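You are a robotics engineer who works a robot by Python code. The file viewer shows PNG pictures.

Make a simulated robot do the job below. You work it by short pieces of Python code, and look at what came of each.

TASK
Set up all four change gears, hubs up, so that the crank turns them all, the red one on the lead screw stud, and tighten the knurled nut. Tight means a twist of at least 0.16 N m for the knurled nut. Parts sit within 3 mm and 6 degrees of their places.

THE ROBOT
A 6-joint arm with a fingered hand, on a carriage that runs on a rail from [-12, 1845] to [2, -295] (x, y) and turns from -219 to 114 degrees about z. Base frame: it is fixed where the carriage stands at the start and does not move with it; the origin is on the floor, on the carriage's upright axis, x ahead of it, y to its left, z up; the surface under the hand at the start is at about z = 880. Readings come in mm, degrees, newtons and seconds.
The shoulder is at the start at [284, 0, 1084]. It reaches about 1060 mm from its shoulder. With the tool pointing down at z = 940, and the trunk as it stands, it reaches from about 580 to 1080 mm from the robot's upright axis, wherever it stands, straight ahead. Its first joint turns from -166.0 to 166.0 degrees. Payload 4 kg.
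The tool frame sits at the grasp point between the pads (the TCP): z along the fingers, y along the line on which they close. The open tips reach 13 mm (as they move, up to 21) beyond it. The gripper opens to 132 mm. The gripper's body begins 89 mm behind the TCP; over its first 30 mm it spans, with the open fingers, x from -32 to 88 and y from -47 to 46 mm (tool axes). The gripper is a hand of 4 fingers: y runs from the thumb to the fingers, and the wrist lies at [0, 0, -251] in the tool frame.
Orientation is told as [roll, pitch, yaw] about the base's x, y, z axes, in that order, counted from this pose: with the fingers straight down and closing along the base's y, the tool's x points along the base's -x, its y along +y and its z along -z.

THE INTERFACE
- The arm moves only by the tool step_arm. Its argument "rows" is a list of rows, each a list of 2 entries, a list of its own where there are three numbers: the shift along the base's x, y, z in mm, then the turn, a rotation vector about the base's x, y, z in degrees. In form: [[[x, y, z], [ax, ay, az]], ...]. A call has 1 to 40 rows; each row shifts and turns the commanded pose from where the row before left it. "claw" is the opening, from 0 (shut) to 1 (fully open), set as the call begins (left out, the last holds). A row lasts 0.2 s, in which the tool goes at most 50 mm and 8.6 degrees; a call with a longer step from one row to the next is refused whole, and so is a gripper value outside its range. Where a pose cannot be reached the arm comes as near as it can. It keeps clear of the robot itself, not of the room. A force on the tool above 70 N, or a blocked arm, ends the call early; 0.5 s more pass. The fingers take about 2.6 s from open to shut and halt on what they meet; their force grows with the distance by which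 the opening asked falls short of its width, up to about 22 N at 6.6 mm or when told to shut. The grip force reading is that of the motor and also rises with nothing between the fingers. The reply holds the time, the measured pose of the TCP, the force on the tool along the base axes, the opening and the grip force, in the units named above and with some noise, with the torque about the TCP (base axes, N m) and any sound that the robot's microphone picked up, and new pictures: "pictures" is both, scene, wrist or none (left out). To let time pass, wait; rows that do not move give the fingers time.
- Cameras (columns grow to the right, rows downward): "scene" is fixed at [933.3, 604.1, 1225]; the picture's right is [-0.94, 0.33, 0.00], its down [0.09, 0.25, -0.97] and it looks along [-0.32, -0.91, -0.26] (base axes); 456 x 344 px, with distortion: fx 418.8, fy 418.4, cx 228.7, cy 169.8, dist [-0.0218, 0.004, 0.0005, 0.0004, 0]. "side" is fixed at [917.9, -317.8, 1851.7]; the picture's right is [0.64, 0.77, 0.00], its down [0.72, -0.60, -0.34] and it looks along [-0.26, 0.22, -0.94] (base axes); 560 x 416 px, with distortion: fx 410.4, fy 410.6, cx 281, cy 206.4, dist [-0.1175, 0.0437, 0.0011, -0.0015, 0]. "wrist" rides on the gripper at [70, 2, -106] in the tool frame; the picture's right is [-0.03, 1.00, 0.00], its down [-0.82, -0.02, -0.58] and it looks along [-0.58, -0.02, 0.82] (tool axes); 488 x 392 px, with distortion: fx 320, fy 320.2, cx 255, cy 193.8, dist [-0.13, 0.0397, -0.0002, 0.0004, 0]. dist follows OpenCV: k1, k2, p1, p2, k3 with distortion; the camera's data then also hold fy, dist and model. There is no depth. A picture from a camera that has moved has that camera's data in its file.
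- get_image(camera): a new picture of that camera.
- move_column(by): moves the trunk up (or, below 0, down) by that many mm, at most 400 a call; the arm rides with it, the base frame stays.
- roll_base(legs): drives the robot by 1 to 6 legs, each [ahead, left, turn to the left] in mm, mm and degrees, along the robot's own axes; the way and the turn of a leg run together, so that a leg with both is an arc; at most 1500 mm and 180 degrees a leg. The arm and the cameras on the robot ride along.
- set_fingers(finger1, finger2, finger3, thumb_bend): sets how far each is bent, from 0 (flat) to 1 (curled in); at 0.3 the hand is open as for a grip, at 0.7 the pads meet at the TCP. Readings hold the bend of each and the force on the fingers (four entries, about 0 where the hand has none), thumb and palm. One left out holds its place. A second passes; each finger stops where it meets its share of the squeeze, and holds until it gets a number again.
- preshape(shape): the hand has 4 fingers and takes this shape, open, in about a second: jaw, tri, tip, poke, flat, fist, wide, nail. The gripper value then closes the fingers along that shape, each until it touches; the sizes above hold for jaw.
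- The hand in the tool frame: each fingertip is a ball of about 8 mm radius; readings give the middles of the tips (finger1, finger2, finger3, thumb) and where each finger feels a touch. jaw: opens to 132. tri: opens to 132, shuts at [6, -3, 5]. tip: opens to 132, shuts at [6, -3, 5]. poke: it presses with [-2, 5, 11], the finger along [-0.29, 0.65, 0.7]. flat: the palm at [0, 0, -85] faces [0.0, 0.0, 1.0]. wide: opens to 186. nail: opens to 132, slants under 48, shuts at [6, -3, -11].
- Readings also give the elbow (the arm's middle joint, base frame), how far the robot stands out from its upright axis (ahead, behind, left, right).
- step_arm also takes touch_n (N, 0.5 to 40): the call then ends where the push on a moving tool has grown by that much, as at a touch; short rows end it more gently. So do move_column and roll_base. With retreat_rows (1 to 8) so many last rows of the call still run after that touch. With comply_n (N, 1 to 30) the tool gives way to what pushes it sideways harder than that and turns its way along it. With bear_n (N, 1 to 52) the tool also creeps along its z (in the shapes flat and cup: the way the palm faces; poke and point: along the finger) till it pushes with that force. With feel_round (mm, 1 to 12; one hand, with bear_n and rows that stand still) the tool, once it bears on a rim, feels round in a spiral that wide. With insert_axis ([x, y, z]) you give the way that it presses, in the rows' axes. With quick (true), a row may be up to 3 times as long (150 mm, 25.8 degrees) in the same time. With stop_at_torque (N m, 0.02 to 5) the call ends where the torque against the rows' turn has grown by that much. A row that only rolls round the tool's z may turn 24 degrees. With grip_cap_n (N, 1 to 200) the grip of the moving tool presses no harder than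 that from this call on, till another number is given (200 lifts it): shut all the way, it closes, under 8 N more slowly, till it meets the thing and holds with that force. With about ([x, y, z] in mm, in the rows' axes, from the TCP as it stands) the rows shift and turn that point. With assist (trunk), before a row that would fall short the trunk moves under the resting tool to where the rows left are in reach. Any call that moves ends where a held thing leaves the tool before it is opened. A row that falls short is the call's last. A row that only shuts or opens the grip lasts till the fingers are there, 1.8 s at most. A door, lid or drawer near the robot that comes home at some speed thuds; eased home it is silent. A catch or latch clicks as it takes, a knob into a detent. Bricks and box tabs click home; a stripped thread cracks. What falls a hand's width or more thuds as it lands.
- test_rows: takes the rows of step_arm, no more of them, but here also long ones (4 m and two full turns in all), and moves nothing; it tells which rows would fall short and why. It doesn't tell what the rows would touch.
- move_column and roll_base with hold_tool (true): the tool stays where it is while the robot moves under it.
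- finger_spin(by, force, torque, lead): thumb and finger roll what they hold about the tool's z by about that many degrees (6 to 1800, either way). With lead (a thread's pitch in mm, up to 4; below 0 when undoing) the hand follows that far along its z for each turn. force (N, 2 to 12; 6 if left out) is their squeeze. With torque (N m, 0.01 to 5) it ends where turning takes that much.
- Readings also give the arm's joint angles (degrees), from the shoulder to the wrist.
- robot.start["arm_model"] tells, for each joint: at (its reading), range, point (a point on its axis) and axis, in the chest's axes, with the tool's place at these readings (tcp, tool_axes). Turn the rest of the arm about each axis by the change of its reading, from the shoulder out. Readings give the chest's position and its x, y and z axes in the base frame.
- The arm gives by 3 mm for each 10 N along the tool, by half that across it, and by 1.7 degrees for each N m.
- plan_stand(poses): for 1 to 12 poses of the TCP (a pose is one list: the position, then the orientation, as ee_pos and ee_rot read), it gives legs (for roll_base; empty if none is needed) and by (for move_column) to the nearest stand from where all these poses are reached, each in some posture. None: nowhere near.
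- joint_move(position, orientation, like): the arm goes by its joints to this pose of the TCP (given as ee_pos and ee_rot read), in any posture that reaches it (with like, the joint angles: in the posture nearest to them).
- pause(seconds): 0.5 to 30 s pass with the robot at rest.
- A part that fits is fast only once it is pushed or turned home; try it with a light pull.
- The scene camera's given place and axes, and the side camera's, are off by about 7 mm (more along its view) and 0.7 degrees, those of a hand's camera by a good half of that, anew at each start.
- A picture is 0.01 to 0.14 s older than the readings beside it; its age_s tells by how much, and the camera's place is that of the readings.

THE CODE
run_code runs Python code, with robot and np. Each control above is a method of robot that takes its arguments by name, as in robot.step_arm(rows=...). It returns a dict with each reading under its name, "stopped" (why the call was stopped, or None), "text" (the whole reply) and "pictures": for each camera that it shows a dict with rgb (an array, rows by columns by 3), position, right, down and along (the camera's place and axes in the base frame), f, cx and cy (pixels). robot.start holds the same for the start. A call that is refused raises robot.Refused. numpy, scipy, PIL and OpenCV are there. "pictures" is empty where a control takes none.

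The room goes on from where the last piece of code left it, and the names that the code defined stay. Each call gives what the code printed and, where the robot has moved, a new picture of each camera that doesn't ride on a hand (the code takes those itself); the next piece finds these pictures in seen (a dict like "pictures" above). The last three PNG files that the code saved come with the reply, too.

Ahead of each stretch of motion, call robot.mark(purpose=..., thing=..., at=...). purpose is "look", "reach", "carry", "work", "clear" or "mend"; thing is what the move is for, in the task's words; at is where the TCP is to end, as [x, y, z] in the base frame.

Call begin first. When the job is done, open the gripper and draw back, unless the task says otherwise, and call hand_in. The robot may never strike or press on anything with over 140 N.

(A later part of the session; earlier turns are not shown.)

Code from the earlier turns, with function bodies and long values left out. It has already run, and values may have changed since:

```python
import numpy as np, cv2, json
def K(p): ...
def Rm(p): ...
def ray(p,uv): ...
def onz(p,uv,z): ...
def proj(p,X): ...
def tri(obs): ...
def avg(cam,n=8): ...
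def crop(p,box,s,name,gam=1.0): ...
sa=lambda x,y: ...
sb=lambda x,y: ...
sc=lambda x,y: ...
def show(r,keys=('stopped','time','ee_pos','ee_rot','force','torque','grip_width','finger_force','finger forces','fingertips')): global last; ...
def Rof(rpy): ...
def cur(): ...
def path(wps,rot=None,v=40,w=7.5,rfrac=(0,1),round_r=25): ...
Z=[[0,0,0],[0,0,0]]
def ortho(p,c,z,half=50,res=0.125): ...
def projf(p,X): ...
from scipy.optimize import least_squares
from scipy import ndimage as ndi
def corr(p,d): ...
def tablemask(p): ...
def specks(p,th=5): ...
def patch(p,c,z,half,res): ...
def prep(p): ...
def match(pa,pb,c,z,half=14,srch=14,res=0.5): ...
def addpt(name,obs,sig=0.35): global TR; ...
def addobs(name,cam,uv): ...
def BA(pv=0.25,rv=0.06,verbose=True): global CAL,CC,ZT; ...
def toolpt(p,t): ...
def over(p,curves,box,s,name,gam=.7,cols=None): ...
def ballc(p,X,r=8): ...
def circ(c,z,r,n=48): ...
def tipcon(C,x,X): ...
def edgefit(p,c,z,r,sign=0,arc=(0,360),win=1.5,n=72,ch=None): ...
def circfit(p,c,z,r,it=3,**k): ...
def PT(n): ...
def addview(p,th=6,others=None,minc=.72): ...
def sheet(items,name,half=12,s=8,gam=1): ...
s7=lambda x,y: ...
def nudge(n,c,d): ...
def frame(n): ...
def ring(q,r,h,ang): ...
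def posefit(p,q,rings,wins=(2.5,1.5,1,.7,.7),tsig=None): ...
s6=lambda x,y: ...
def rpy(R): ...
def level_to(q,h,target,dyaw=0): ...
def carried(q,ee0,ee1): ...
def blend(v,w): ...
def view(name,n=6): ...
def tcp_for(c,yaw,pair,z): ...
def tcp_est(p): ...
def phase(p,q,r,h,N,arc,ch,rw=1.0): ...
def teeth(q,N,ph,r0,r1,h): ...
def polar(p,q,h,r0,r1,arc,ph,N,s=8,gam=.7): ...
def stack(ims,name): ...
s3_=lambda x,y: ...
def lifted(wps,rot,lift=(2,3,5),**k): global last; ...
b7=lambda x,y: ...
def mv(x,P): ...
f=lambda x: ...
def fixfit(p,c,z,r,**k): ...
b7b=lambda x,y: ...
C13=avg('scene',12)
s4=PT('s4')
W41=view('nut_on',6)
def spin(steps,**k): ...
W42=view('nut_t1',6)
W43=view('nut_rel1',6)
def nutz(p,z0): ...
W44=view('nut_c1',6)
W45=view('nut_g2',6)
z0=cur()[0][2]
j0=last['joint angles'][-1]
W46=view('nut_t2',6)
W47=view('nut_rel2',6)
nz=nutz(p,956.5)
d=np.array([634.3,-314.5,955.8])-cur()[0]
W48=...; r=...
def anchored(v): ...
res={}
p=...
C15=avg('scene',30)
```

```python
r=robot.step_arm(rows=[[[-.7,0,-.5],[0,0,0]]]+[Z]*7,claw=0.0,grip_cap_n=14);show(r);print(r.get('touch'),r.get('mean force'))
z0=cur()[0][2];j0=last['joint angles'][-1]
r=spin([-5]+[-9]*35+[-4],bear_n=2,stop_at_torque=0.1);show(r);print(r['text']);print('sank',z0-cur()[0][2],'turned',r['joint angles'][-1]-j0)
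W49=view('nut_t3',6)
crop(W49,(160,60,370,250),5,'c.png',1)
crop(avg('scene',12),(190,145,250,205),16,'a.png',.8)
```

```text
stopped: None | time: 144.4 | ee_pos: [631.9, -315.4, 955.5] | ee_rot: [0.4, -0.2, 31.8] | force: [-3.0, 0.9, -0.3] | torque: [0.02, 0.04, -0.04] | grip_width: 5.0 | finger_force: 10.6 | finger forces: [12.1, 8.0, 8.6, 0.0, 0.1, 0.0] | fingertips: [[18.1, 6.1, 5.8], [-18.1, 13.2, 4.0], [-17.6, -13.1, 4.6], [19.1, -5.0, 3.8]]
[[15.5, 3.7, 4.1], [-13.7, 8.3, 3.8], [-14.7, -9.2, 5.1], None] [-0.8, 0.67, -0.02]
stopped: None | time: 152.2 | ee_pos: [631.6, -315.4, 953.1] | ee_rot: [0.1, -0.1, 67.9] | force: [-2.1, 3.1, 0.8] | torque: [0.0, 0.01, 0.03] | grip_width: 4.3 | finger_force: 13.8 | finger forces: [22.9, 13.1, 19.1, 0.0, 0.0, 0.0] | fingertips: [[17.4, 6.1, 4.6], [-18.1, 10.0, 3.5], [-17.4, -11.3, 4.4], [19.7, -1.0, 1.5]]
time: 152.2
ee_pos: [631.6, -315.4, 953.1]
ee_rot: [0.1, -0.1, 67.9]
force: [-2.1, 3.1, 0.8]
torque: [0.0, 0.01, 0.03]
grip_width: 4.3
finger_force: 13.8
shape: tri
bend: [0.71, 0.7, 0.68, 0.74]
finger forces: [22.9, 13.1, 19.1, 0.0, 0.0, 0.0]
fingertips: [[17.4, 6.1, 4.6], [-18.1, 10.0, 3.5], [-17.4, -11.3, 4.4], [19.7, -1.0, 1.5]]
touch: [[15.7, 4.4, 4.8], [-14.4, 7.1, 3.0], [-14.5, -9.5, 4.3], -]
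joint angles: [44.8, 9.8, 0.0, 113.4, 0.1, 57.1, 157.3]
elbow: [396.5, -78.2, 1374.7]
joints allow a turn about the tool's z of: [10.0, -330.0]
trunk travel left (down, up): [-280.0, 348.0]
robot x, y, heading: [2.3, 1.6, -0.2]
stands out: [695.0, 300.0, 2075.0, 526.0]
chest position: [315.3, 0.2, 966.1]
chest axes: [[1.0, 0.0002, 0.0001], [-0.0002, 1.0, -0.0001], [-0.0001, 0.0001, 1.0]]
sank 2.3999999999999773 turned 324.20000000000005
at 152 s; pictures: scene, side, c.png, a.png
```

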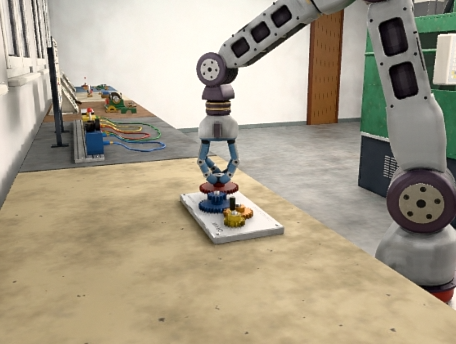

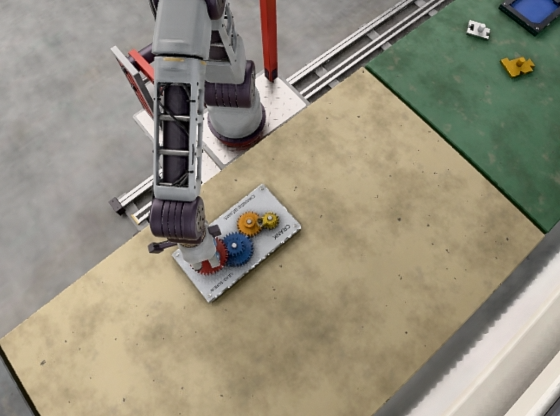

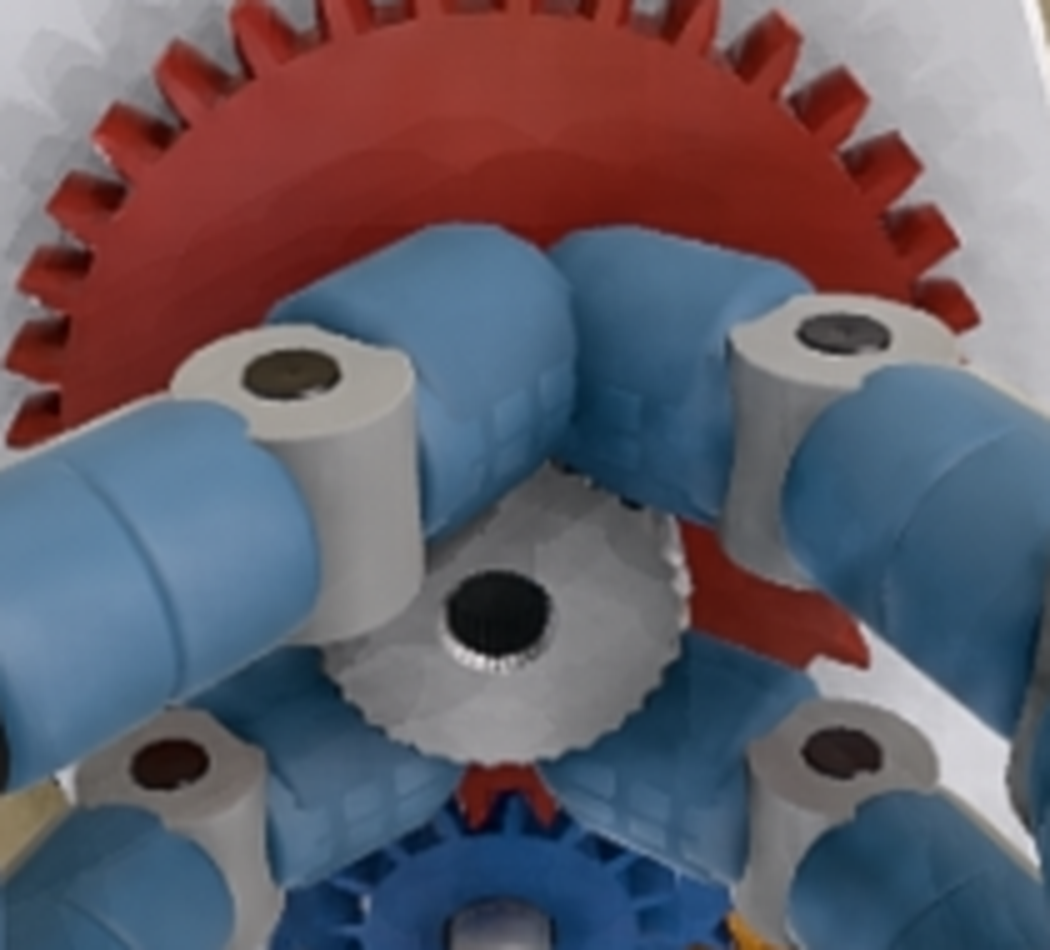

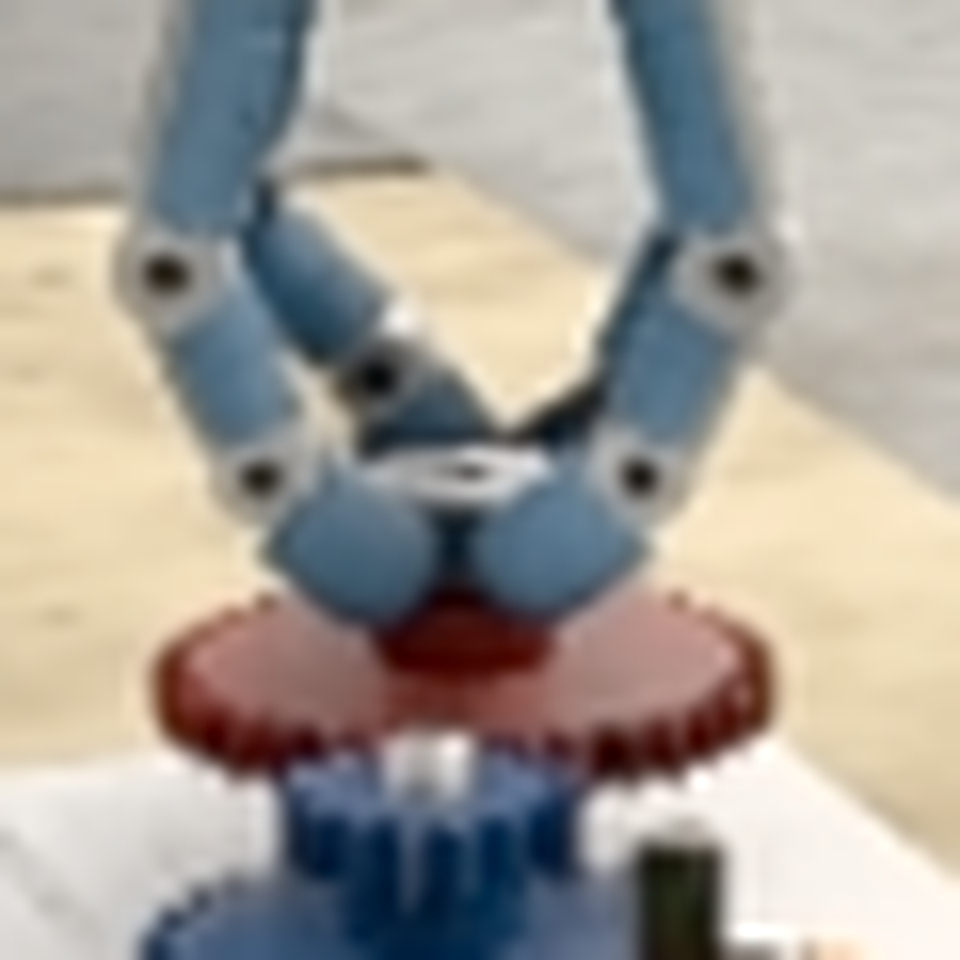

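```python
r=robot.step_arm(rows=[Z],claw=0.24);show(r)
W50=view('nut_rel3',8)
for v in (W47,W50):
    p,sh,n,e=anchored(v);c=circfit(p,onz(p,projf(p,np.r_[s4[:2],956])[0],956),956,15.4,win=2,sign=-1);h=circfit(p,c[0],955.6,4.3,win=.8)
    print(v['name'],sh.round(2),n,round(e,2),'rim',c[0].round(2),round(c[1],2),'hole',h[0].round(2),round(h[1],2),tcp_est(p))
crop(W50,(160,60,370,250),5,'c.png',.8)
C16=avg('scene',30)
stack([np.hstack([cv2.resize(c['rgb'][165:200,198:240],None,fx=14,fy=14,interpolation=cv2.INTER_CUBIC) for c in(C15,C16)])],'a.png')
```

```text
stopped: None | time: 154.4 | ee_pos: [632.3, -314.8, 952.0] | ee_rot: [0.2, -0.2, 67.8] | force: [0.3, -0.6, 0.9] | torque: [0.0, 0.02, -0.01] | grip_width: 31.4 | finger_force: 0.0 | finger forces: [0.0, 0.0, 0.0, 0.0, 0.0, 0.0] | fingertips: [[17.9, 24.0, 4.7], [-18.8, 24.7, 4.3], [-18.5, -24.1, 4.8], [19.2, -24.2, 5.8]]
nut_rel2 [-0.19  0.25 -2.03] 119 0.12 rim [ 634.53 -314.06  956.  ] 15.58 hole [ 634.52 -313.89  955.6 ] 4.21 [ 635.29364211 -313.32627499  951.51298624]
nut_rel3 [ 0.53  0.68 -1.91] 112 0.11 rim [ 634.25 -314.62  956.  ] 15.43 hole [ 634.38 -314.49  955.6 ] 4.13 [ 633.36420572 -314.19968458  949.85439113]
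at 154 s; pictures: scene, side, c.png, a.png
```

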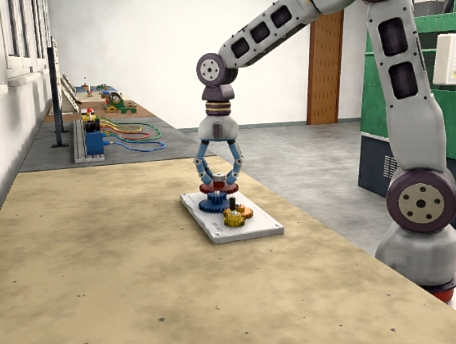

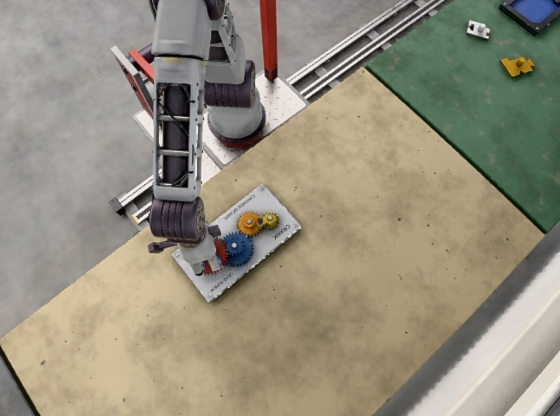

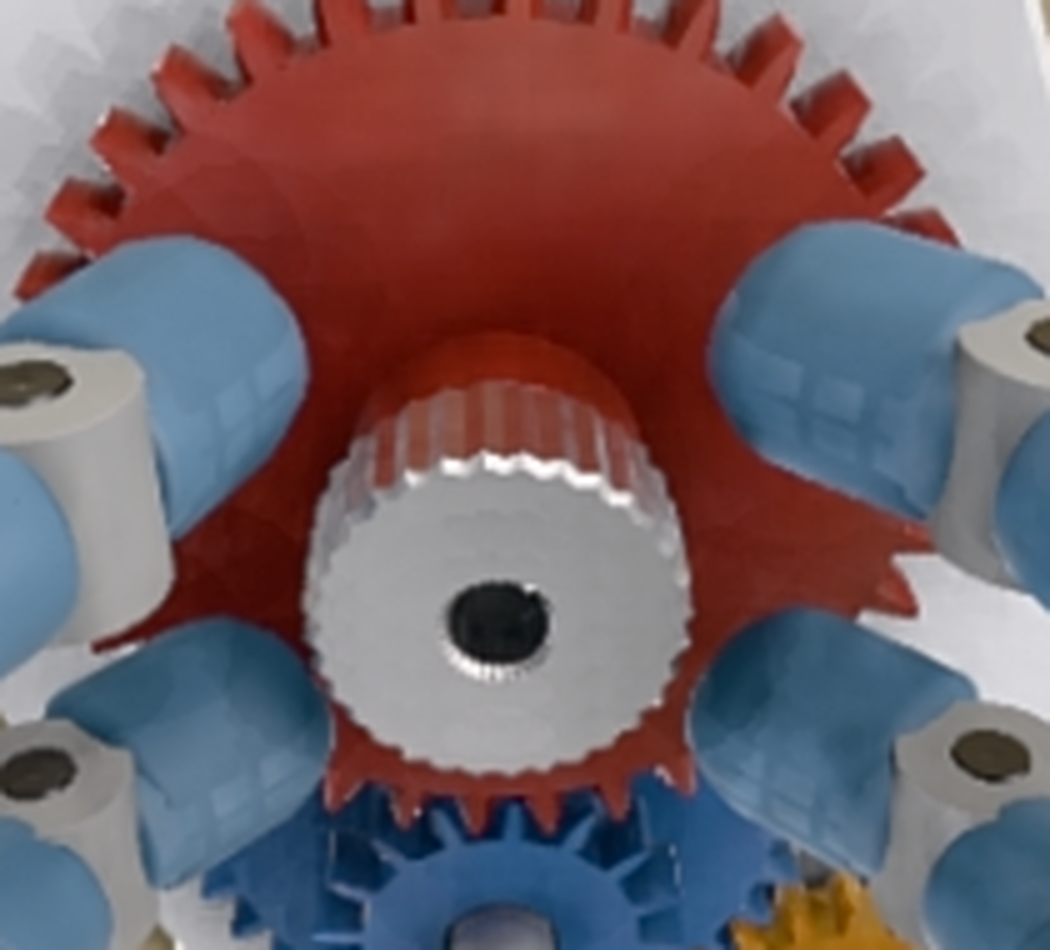

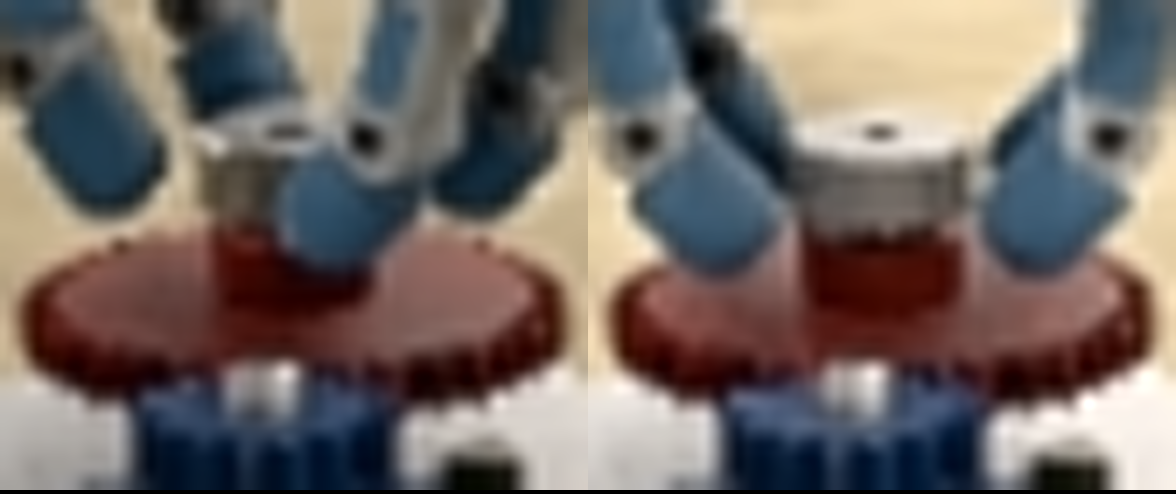

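```python
def axis_z(p,uv):
    d=ray(p,uv);o=np.array(p['position']);t=((s4[:2]-o[:2])@d[:2])/(d[:2]@d[:2]);return o+t*d
def holeuv(c,box=(216,171,222,177)):
    g=c['rgb'][box[1]:box[3]+1,box[0]:box[2]+1].astype(float).mean(2);w=np.clip(g.min()+45-g,0,None);yy,xx=np.mgrid[box[1]:box[3]+1,box[0]:box[2]+1];return np.array([(xx*w).sum(),(yy*w).sum()])/w.sum()
print(axis_z(CC['scene'],holeuv(C16,(217,173,221,175))),axis_z(CC['scene'],holeuv(C15,(217,173,221,175))))
r=robot.step_arm(rows=[[[2.0,.7,3],[0,0,8.3]]]+[[[0,0,0],[0,0,23.8]]]*13+[[[0,0,0],[0,0,5]]],claw=0.22);show(r);print(r['joint angles'])
W51=view('nut_c3',6);p,sh,n,e=anchored(W51);print(sh,n,e,tcp_est(p),tcp_est(corr(W51,CAL)))
c=circfit(corr(W51,CAL),s4,955.8,15.4,win=2,sign=-1);print(c,Rof(cur()[1]).T@(c[0]-tcp_est(corr(W51,CAL))))
crop(W51,(160,60,370,250),5,'c.png',.8)
```

```text
[ 634.43020698 -313.92177743  957.51502802] [ 634.81610271 -314.04734723  957.35467701]
stopped: None | time: 157.8 | ee_pos: [636.0, -313.2, 955.1] | ee_rot: [0.4, -0.1, 31.0] | force: [0.4, -0.4, -0.1] | torque: [-0.01, 0.0, -0.02] | grip_width: 28.0 | finger_force: 0.0 | finger forces: [0.1, 0.0, 0.0, 0.1, 0.0, 0.0] | fingertips: [[17.3, 21.9, 5.3], [-17.4, 22.0, 4.9], [-17.9, -21.9, 4.5], [19.0, -21.9, 4.8]]
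[44.6, 9.8, 0.0, 113.0, 0.2, 57.4, -165.7]
[-0.48067708 -0.61538546  6.16868173] 126 0.3922281144975628 [ 635.45301178 -313.67042737  961.31366058] [ 635.93368886 -313.05504191  955.14497885]
(array([ 635.89141031, -312.67666486,  955.8       ]), np.float64(15.675730006603452), np.float64(0.2126687637090079)) [-0.15978178  0.35067    -0.65231105]
at 158 s; pictures: scene, side, c.png
```

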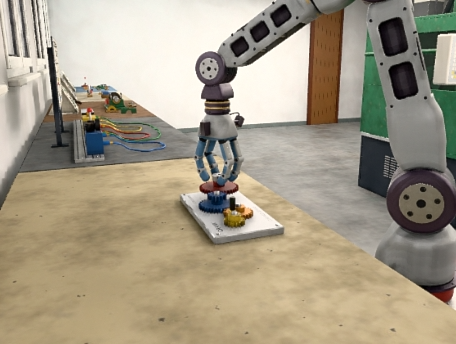

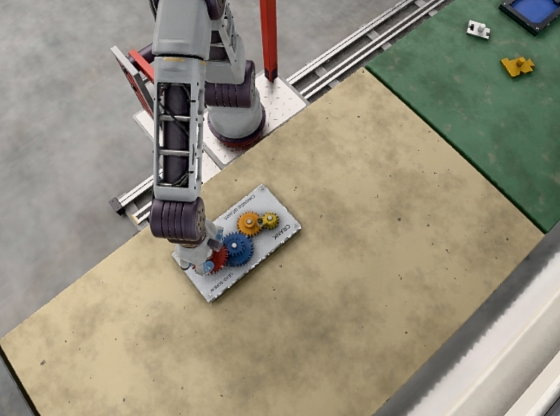

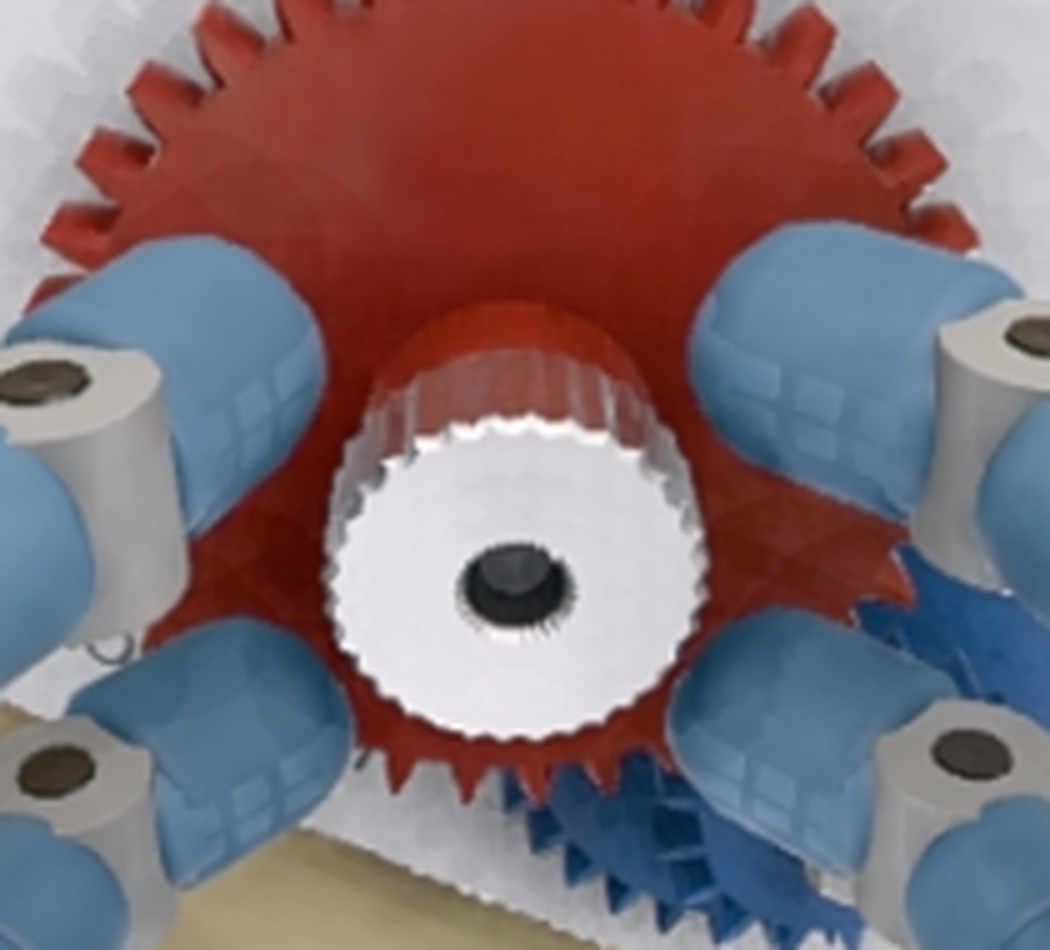

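```python
r=robot.step_arm(rows=[Z]*8,claw=0.0,grip_cap_n=14);show(r);print(r.get('touch'),r.get('mean force'))
z0=cur()[0][2];j0=last['joint angles'][-1]
if min(np.array(r['finger forces'])[[0,1,2,4]])>2:
    r=spin([-5]+[-9]*35+[-4],bear_n=2,stop_at_torque=0.1);show(r);print(r['text']);print('sank',z0-cur()[0][2],'turned',r['joint angles'][-1]-j0)
W52=view('nut_t4',6)
crop(W52,(160,60,370,250),5,'c.png',.8)
C17=avg('scene',20);crop(C17,(190,145,250,205),16,'a.png',.8)
```

```text
stopped: None | time: 160.1 | ee_pos: [636.1, -313.3, 954.6] | ee_rot: [0.4, -0.1, 30.9] | force: [-0.5, 0.9, 0.9] | torque: [-0.03, 0.04, 0.04] | grip_width: 4.3 | finger_force: 10.2 | finger forces: [9.9, 10.2, 7.6, 0.1, 9.9, 0.0] | fingertips: [[17.7, 12.3, 5.2], [-17.9, 9.0, 4.9], [-17.8, -8.0, 4.0], [20.4, -8.2, 5.1]]
[[13.7, 9.0, 4.5], [-14.0, 5.1, 4.7], [-13.1, -4.4, 3.7], [14.4, -5.0, 4.9]] [0.17, -0.18, 0.18]
stopped: None | time: 168.1 | ee_pos: [635.2, -313.3, 952.8] | ee_rot: [0.3, -0.2, 66.6] | force: [0.2, 0.5, 1.9] | torque: [-0.05, 0.01, 0.05] | grip_width: 4.5 | finger_force: 14.0 | finger forces: [16.8, 18.4, 15.3, 0.0, 18.5, 0.0] | fingertips: [[17.7, 10.4, 3.5], [-17.9, 9.0, 4.9], [-18.1, -6.9, 4.4], [19.5, -8.6, 5.1]]
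time: 168.1
ee_pos: [635.2, -313.3, 952.8]
ee_rot: [0.3, -0.2, 66.6]
force: [0.2, 0.5, 1.9]
torque: [-0.05, 0.01, 0.05]
grip_width: 4.5
finger_force: 14.0
shape: tri
bend: [0.69, 0.7, 0.71, 0.69]
finger forces: [16.8, 18.4, 15.3, 0.0, 18.5, 0.0]
fingertips: [[17.7, 10.4, 3.5], [-17.9, 9.0, 4.9], [-18.1, -6.9, 4.4], [19.5, -8.6, 5.1]]
touch: [[13.9, 7.8, 4.2], [-14.3, 6.3, 4.0], [-13.7, -4.6, 3.7], [14.7, -4.3, 3.7]]
joint angles: [44.6, 10.0, 0.0, 113.2, 0.1, 57.2, 158.8]
elbow: [396.4, -79.4, 1374.1]
joints allow a turn about the tool's z of: [10.0, -330.0]
trunk travel left (down, up): [-280.0, 348.0]
robot x, y, heading: [2.3, 1.6, -0.2]
stands out: [697.0, 300.0, 2075.0, 526.0]
chest position: [315.3, -0.0, 966.1]
chest axes: [[1.0, 0.0001, 0.0001], [-0.0001, 1.0, 0.0], [-0.0001, 0.0, 1.0]]
sank 1.8000000000000682 turned 324.3
at 168 s; pictures: scene, side, c.png, a.png
```

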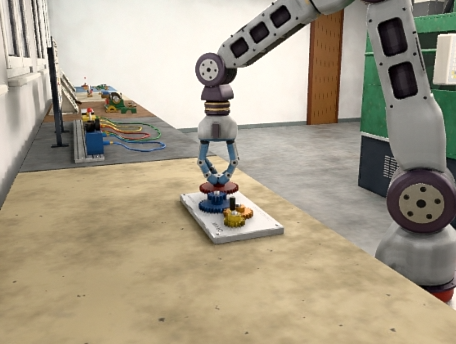

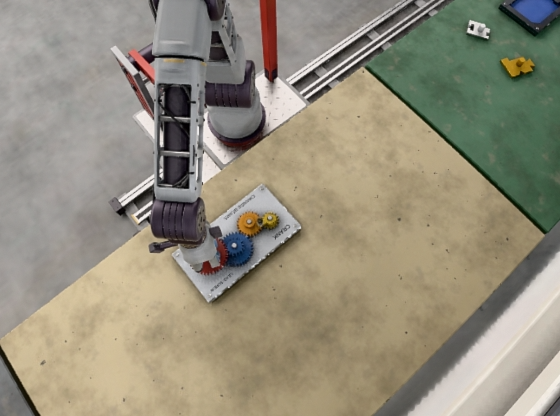

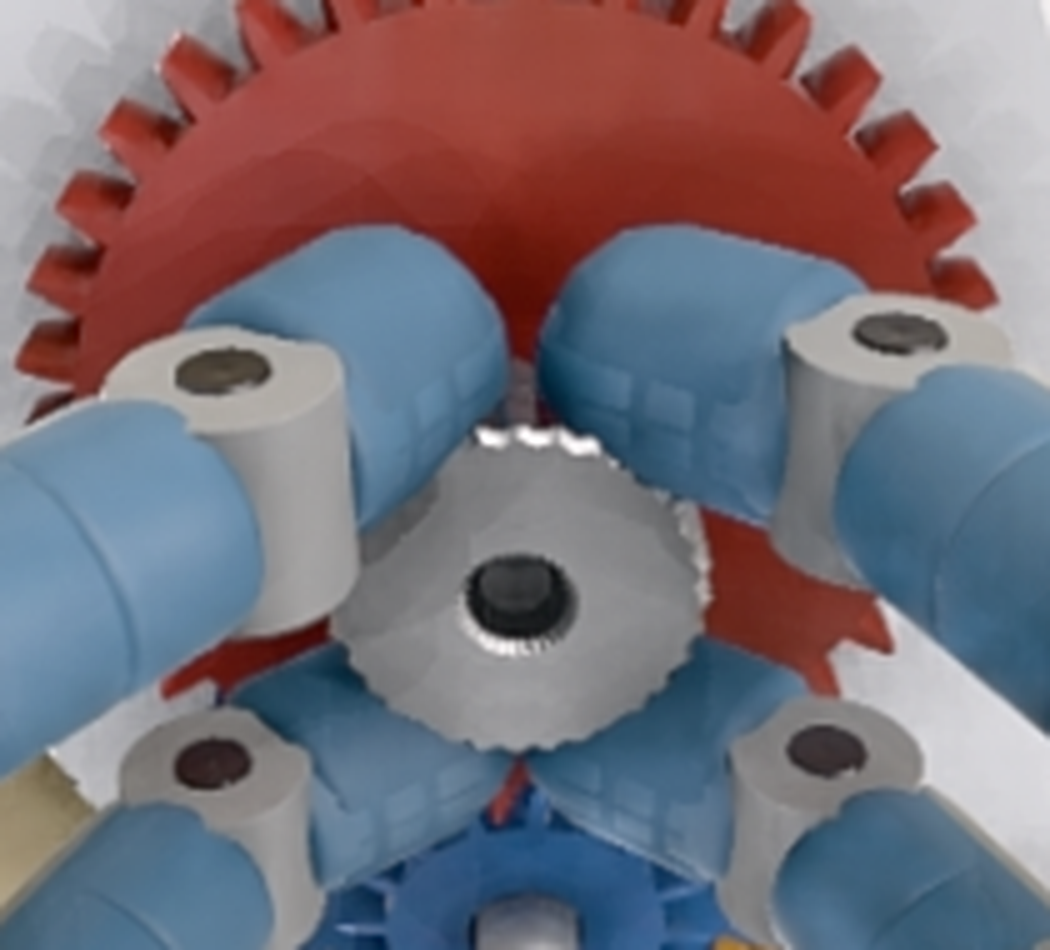

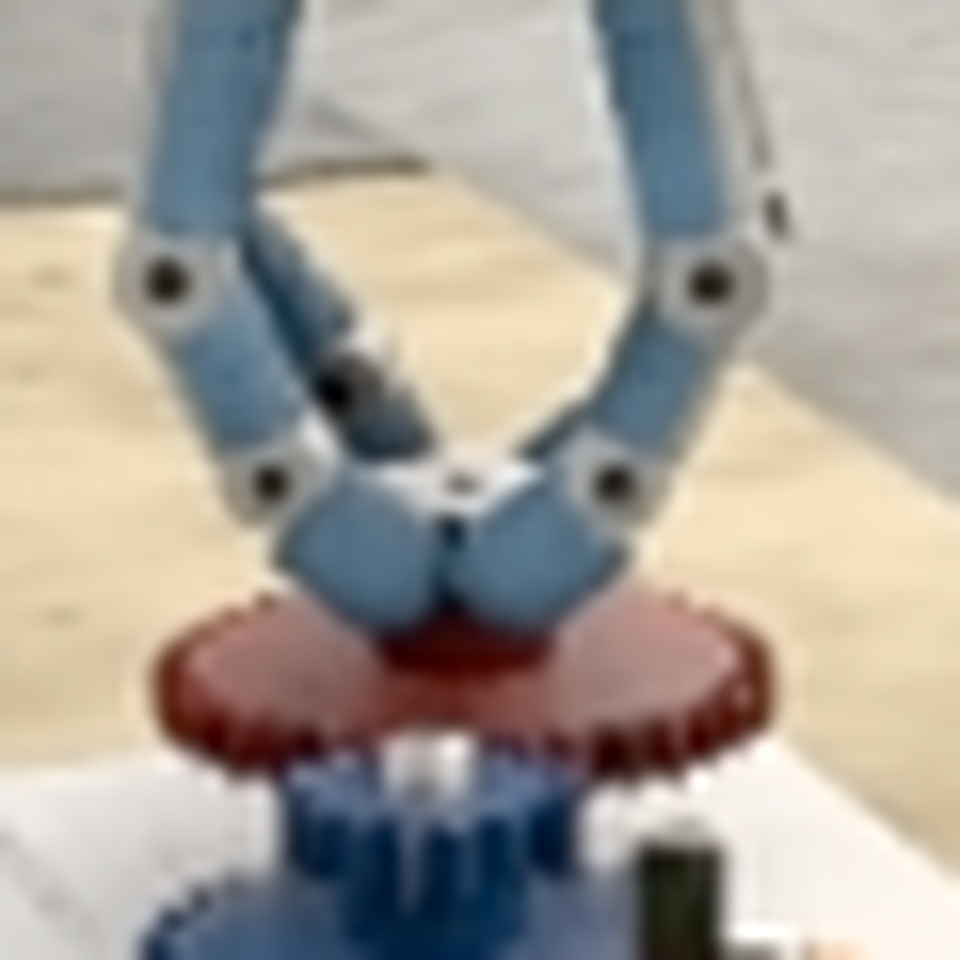

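```python
def regrip(shift):
    r=robot.step_arm(rows=[Z],claw=0.22);show(r)
    v=view('rel',6);crop(v,(160,60,370,250),5,'b.png',.8);c=avg('scene',24);crop(c,(190,145,250,205),16,'a.png',.8)
    assert r['grip_width']>24
    tot=r['joint angles'][-1]+165.5;n=int(np.ceil((tot-13)/23.8))
    r=robot.step_arm(rows=[[list(shift),[0,0,8]]]+[[[0,0,0],[0,0,(tot-13)/n]]]*n+[[[0,0,0],[0,0,5]]]);show(r);print(r['joint angles'])
    v=view('c',4);p=corr(v,CAL);c=circfit(p,s4,955.2,15.4,win=2,sign=-1);off=Rof(cur()[1]).T@(c[0]-tcp_est(p));print(c,off)
    return off
off=regrip([0,0,1.5])
assert np.abs(off[:2]).max()<1.8
r=robot.step_arm(rows=[Z]*8,claw=0.0,grip_cap_n=14);show(r);print(r.get('touch'),r.get('mean force'))
z0=cur()[0][2];j0=last['joint angles'][-1]
if min(np.array(r['finger forces'])[[0,1,2,4]])>2:
    r=spin([-4,-6]+[-8.3]*37+[-4],bear_n=2,stop_at_torque=0.1);show(r);print(r['text']);print('sank',z0-cur()[0][2],'turned',r['joint angles'][-1]-j0)
W53=view('nut_t5',6)
crop(W53,(160,60,370,250),5,'c.png',.8)
```

```text
stopped: None | time: 169.7 | ee_pos: [635.2, -312.2, 952.4] | ee_rot: [0.3, -0.3, 67.0] | force: [0.5, -0.1, 0.1] | torque: [-0.02, 0.02, 0.0] | grip_width: 30.8 | finger_force: 0.1 | finger forces: [0.0, 0.0, 0.0, 0.1, 0.0, 0.0] | fingertips: [[17.5, 23.1, 5.0], [-18.4, 23.7, 4.9], [-18.2, -22.9, 7.0], [18.7, -22.5, 4.3]]
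stopped: None | time: 173.4 | ee_pos: [634.7, -314.6, 954.1] | ee_rot: [0.4, -0.1, 30.8] | force: [-0.3, -0.5, 0.6] | torque: [0.0, 0.04, -0.01] | grip_width: 30.3 | finger_force: 0.2 | finger forces: [0.0, 0.0, 0.0, 0.0, 0.0, 0.0] | fingertips: [[17.5, 23.1, 5.0], [-18.4, 23.7, 4.9], [-18.2, -22.9, 7.0], [18.7, -22.5, 4.3]]
[44.6, 10.0, 0.0, 113.1, 0.2, 57.2, -165.5]
(array([ 634.34700519, -314.05715943,  955.2       ]), np.float64(15.650094222375541), np.float64(0.21198474112058285)) [ 0.27935672  0.59741966 -1.48950719]
stopped: None | time: 175.9 | ee_pos: [635.8, -315.0, 951.8] | ee_rot: [0.3, -0.1, 30.7] | force: [2.0, 1.5, 0.3] | torque: [0.02, 0.03, 0.07] | grip_width: 7.2 | finger_force: 9.9 | finger forces: [9.9, 9.9, 9.2, 0.1, 8.5, 0.1] | fingertips: [[18.7, 12.7, 4.4], [-18.3, 9.4, 3.4], [-18.1, -7.2, 3.9], [18.4, -10.1, 4.6]]
[[13.7, 10.8, 3.6], [-13.9, 6.2, 4.3], [-14.7, -3.8, 3.6], [15.7, -7.0, 5.4]] [0.32, 0.32, -0.1]
stopped: stopped in row 18: the torque grew by the amount asked; the commanded pose is now the measured one | time: 179.8 | ee_pos: [635.8, -315.8, 950.8] | ee_rot: [-0.1, -0.2, -92.6] | force: [0.9, -0.7, 0.1] | torque: [-0.1, 0.01, -0.21] | grip_width: 6.4 | finger_force: 14.7 | finger forces: [18.5, 24.5, 20.4, 0.1, 18.5, 0.1] | fingertips: [[18.1, 9.6, 2.7], [-18.6, 4.6, 2.9], [-18.1, -7.2, 3.9], [20.4, -6.2, 3.1]]
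time: 179.8
ee_pos: [635.8, -315.8, 950.8]
ee_rot: [-0.1, -0.2, -92.6]
force: [0.9, -0.7, 0.1]
torque: [-0.1, 0.01, -0.21]
grip_width: 6.4
finger_force: 14.7
shape: tri
bend: [0.69, 0.72, 0.71, 0.69]
finger forces: [18.5, 24.5, 20.4, 0.1, 18.5, 0.1]
fingertips: [[18.1, 9.6, 2.7], [-18.6, 4.6, 2.9], [-18.1, -7.2, 3.9], [20.4, -6.2, 3.1]]
touch: [[14.2, 8.0, 2.8], [-14.1, 4.6, 3.0], [-14.2, -3.8, 4.2], [15.9, -6.0, 1.4]]
joint angles: [44.6, 10.0, 0.0, 113.6, -0.2, 56.3, -41.8]
elbow: [397.0, -80.0, 1376.8]
joints allow a turn about the tool's z of: [210.0, -130.0]
trunk travel left (down, up): [-280.0, 348.0]
robot x, y, heading: [2.3, 1.6, -0.2]
stands out: [697.0, 300.0, 2075.0, 526.0]
chest position: [315.4, 0.1, 966.0]
chest axes: [[1.0, 0.0002, -0.0001], [-0.0002, 1.0, 0.0], [0.0001, 0.0, 1.0]]
stopped in row 18: the torque grew by the amount asked; the commanded pose is now the measured one
sank 1.0 turned 123.60000000000001
at 180 s; pictures: scene, side, b.png, a.png, c.png
```

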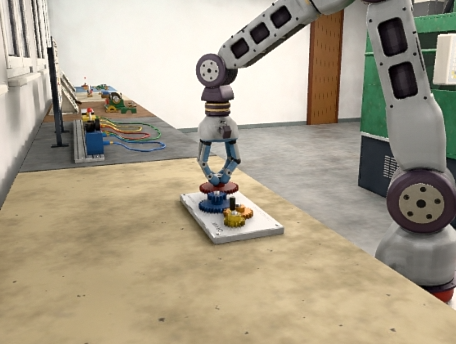

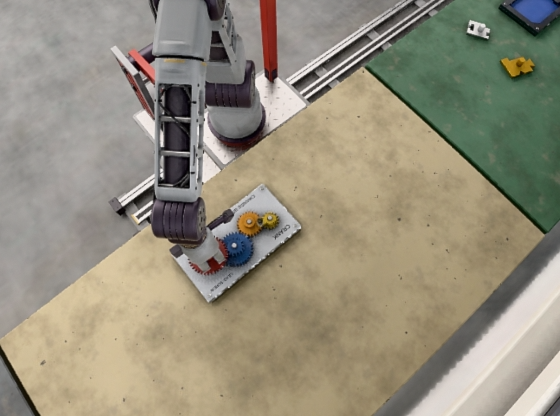

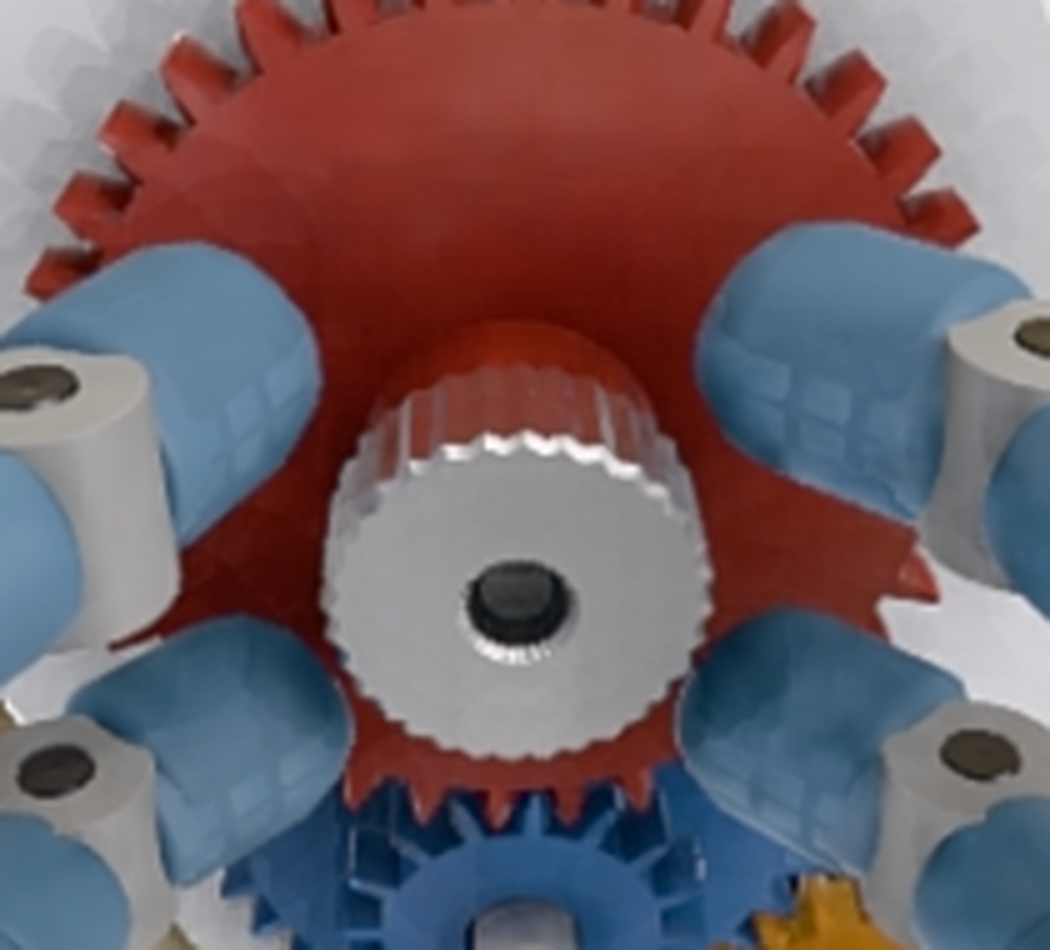

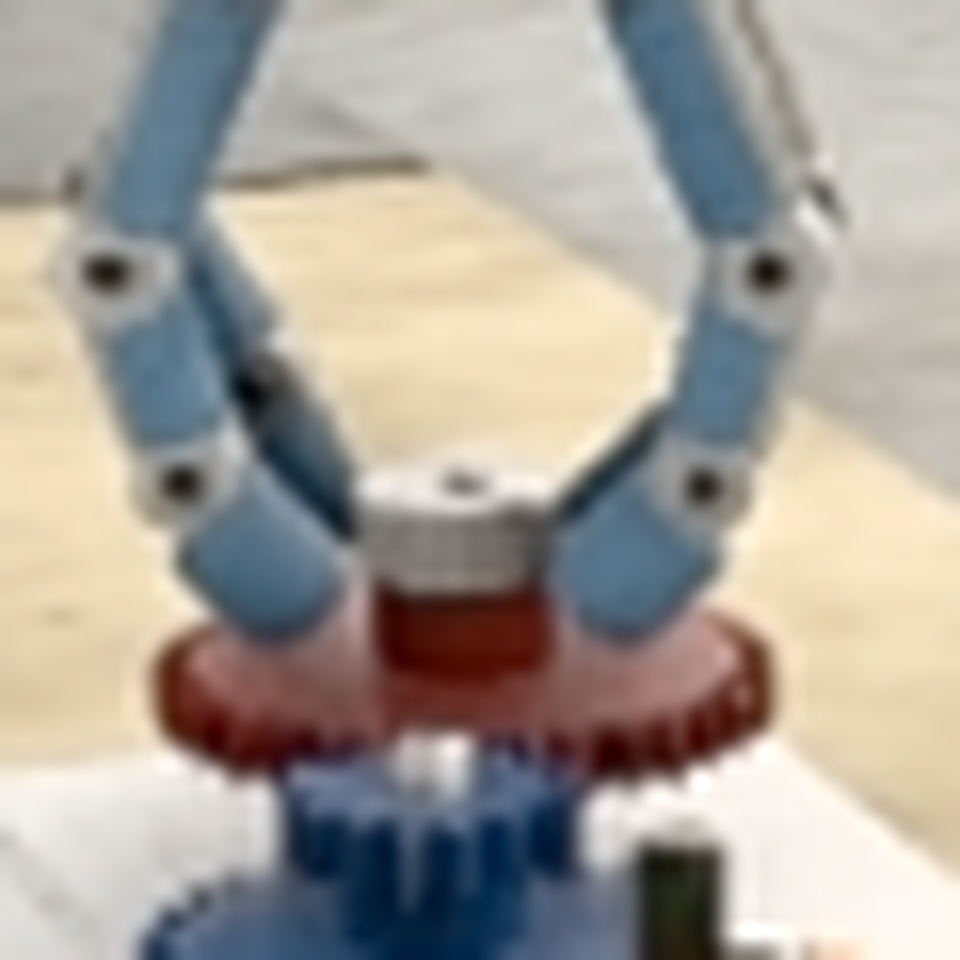

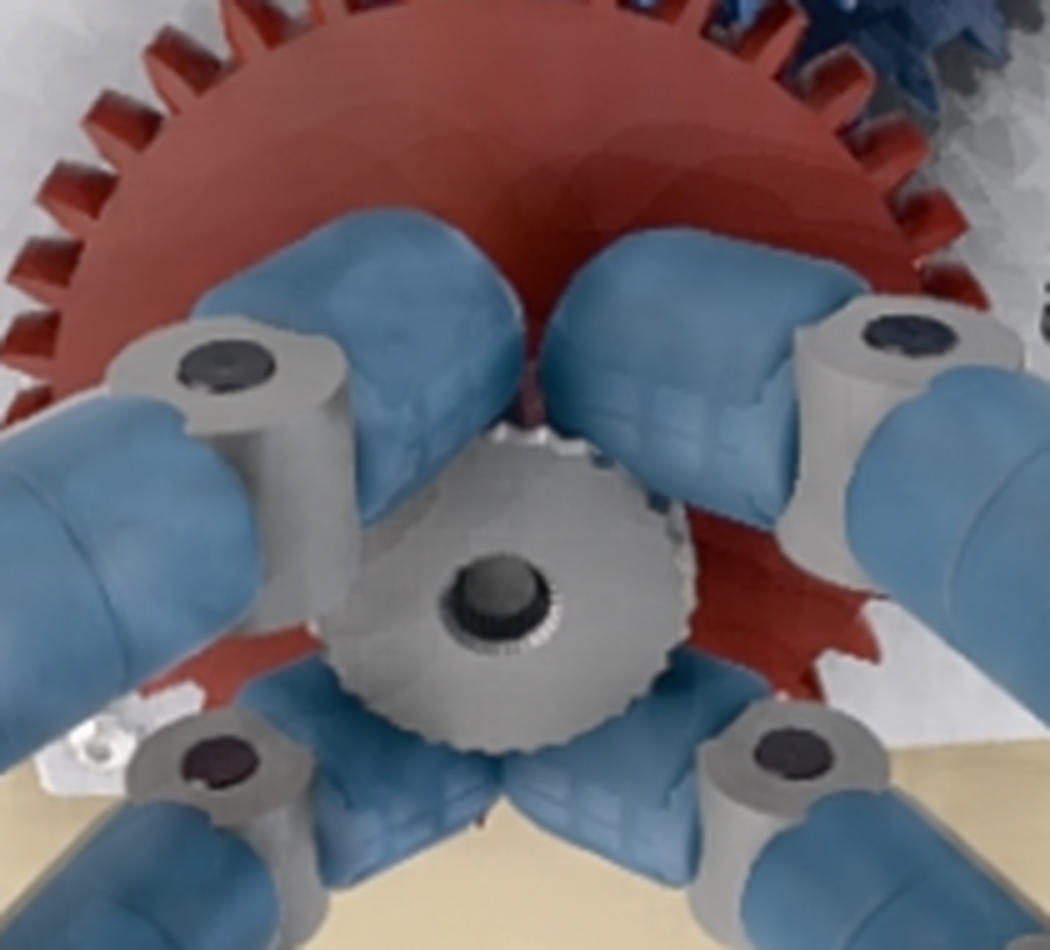

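```python
r=spin([-1.5,-1.5,-1.5,0,0]);show(r,('stopped','time','ee_pos','ee_rot','force','mean force','torque','finger forces','fingertips'))
print([l for l in r['text'].split('\n') if 'sound' in l or 'heard' in l or 'mean' in l])
W54=view('nut_t6',6)
crop(W54,(160,60,370,250),5,'c.png',.8)
```

```text
stopped: None | time: 181.1 | ee_pos: [636.0, -315.7, 951.0] | ee_rot: [0.3, -0.1, -96.4] | force: [0.4, 0.5, 0.6] | mean force: [0.08, 0.37, 0.64] | torque: [-0.06, 0.0, 0.03] | finger forces: [24.7, 20.8, 25.4, 0.0, 15.2, 0.0] | fingertips: [[17.9, 10.7, 4.3], [-17.6, 6.6, 3.9], [-17.6, -6.5, 4.2], [21.1, -7.0, 3.3]]
['mean force: [0.08, 0.37, 0.64]']
at 181 s; pictures: scene, side, c.png
```

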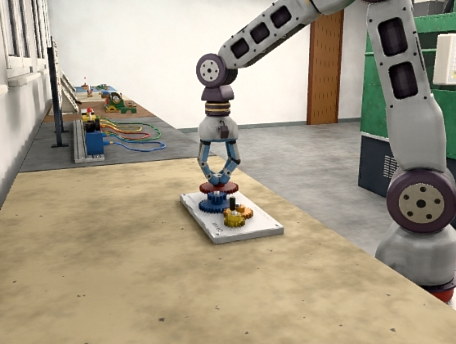

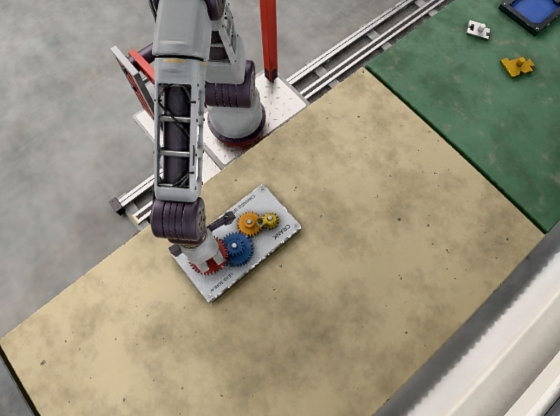

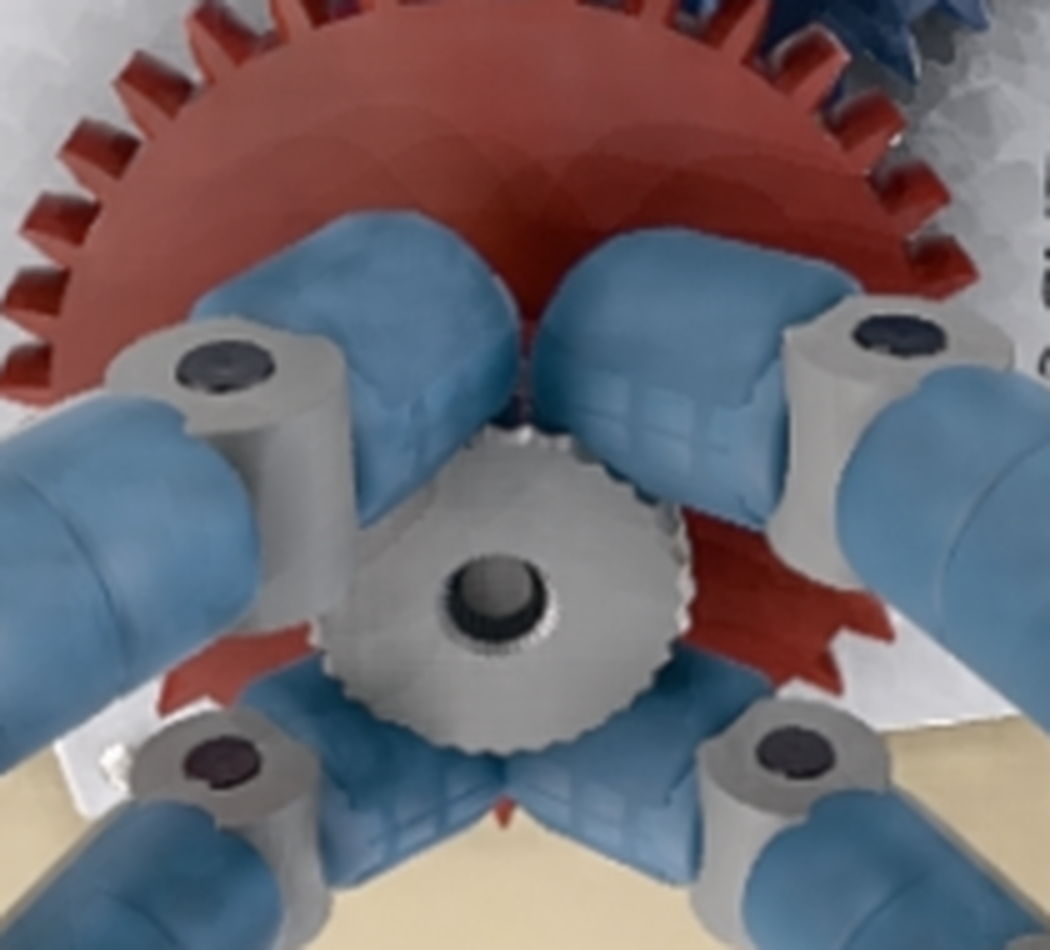

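```python
for i in range(5):
    tz=last['torque'][2]
    if tz>=0.24: break
    a=float(np.clip((0.28-tz)/0.053,2,4.8))
    r=spin([-a/3]*3+[0,0]);show(r,('stopped','time','ee_rot','mean force','torque','finger forces'))
    if r['stopped']: break
print(r['text'])
W55=view('nut_t7',6)
crop(W55,(160,60,370,250),5,'c.png',.8)
```

```text
stopped: None | time: 182.2 | ee_rot: [0.2, -0.3, -101.2] | mean force: [2.76, -1.44, 0.07] | torque: [-0.02, -0.01, 0.18] | finger forces: [27.1, 15.5, 32.9, 0.1, 13.5, 0.0]
stopped: None | time: 183.3 | ee_rot: [-0.2, -0.4, -102.9] | mean force: [3.54, -1.55, -0.44] | torque: [-0.02, -0.02, 0.23] | finger forces: [25.6, 14.9, 34.5, 0.1, 13.9, 0.0]
stopped: None | time: 184.4 | ee_rot: [0.0, -0.2, -105.1] | mean force: [0.22, -1.49, -0.21] | torque: [0.07, -0.05, 0.15] | finger forces: [26.5, 14.4, 28.6, 0.0, 16.6, 0.1]
stopped: None | time: 185.5 | ee_rot: [0.2, 0.2, -107.7] | mean force: [-1.1, -3.35, 0.3] | torque: [0.07, 0.0, 0.17] | finger forces: [25.3, 13.9, 31.0, 0.0, 16.7, 0.0]
stopped: None | time: 186.6 | ee_rot: [0.1, 0.2, -109.3] | mean force: [-0.92, -3.11, 0.36] | torque: [0.03, -0.01, 0.27] | finger forces: [26.5, 14.5, 31.9, 0.0, 17.0, 0.0]
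time: 186.6
ee_pos: [635.4, -315.9, 949.8]
ee_rot: [0.1, 0.2, -109.3]
force: [-1.0, -3.6, 0.1]
mean force: [-0.92, -3.11, 0.36]
torque: [0.03, -0.01, 0.27]
grip_width: 3.6
finger_force: 14.2
shape: tri
bend: [0.7, 0.72, 0.73, 0.69]
finger forces: [26.5, 14.5, 31.9, 0.0, 17.0, 0.0]
fingertips: [[18.5, 9.4, 3.7], [-18.0, 3.3, 2.7], [-18.5, -2.4, 3.1], [20.9, -7.3, 2.7]]
touch: [[14.5, 5.9, 4.4], [-14.2, 2.4, 2.7], [-14.1, -2.6, 2.7], [17.3, -5.0, 3.2]]
joint angles: [44.7, 10.1, 0.0, 113.4, 0.1, 56.5, -25.4]
elbow: [395.6, -80.1, 1374.9]
joints allow a turn about the tool's z of: [190.0, -140.0]
trunk travel left (down, up): [-280.0, 348.0]
robot x, y, heading: [2.3, 1.6, -0.2]
stands out: [696.0, 300.0, 2075.0, 526.0]
chest position: [315.3, -0.1, 966.1]
chest axes: [[1.0, -0.0001, 0.0], [0.0001, 1.0, 0.0001], [0.0, -0.0001, 1.0]]
at 187 s; pictures: scene, side, c.png
```

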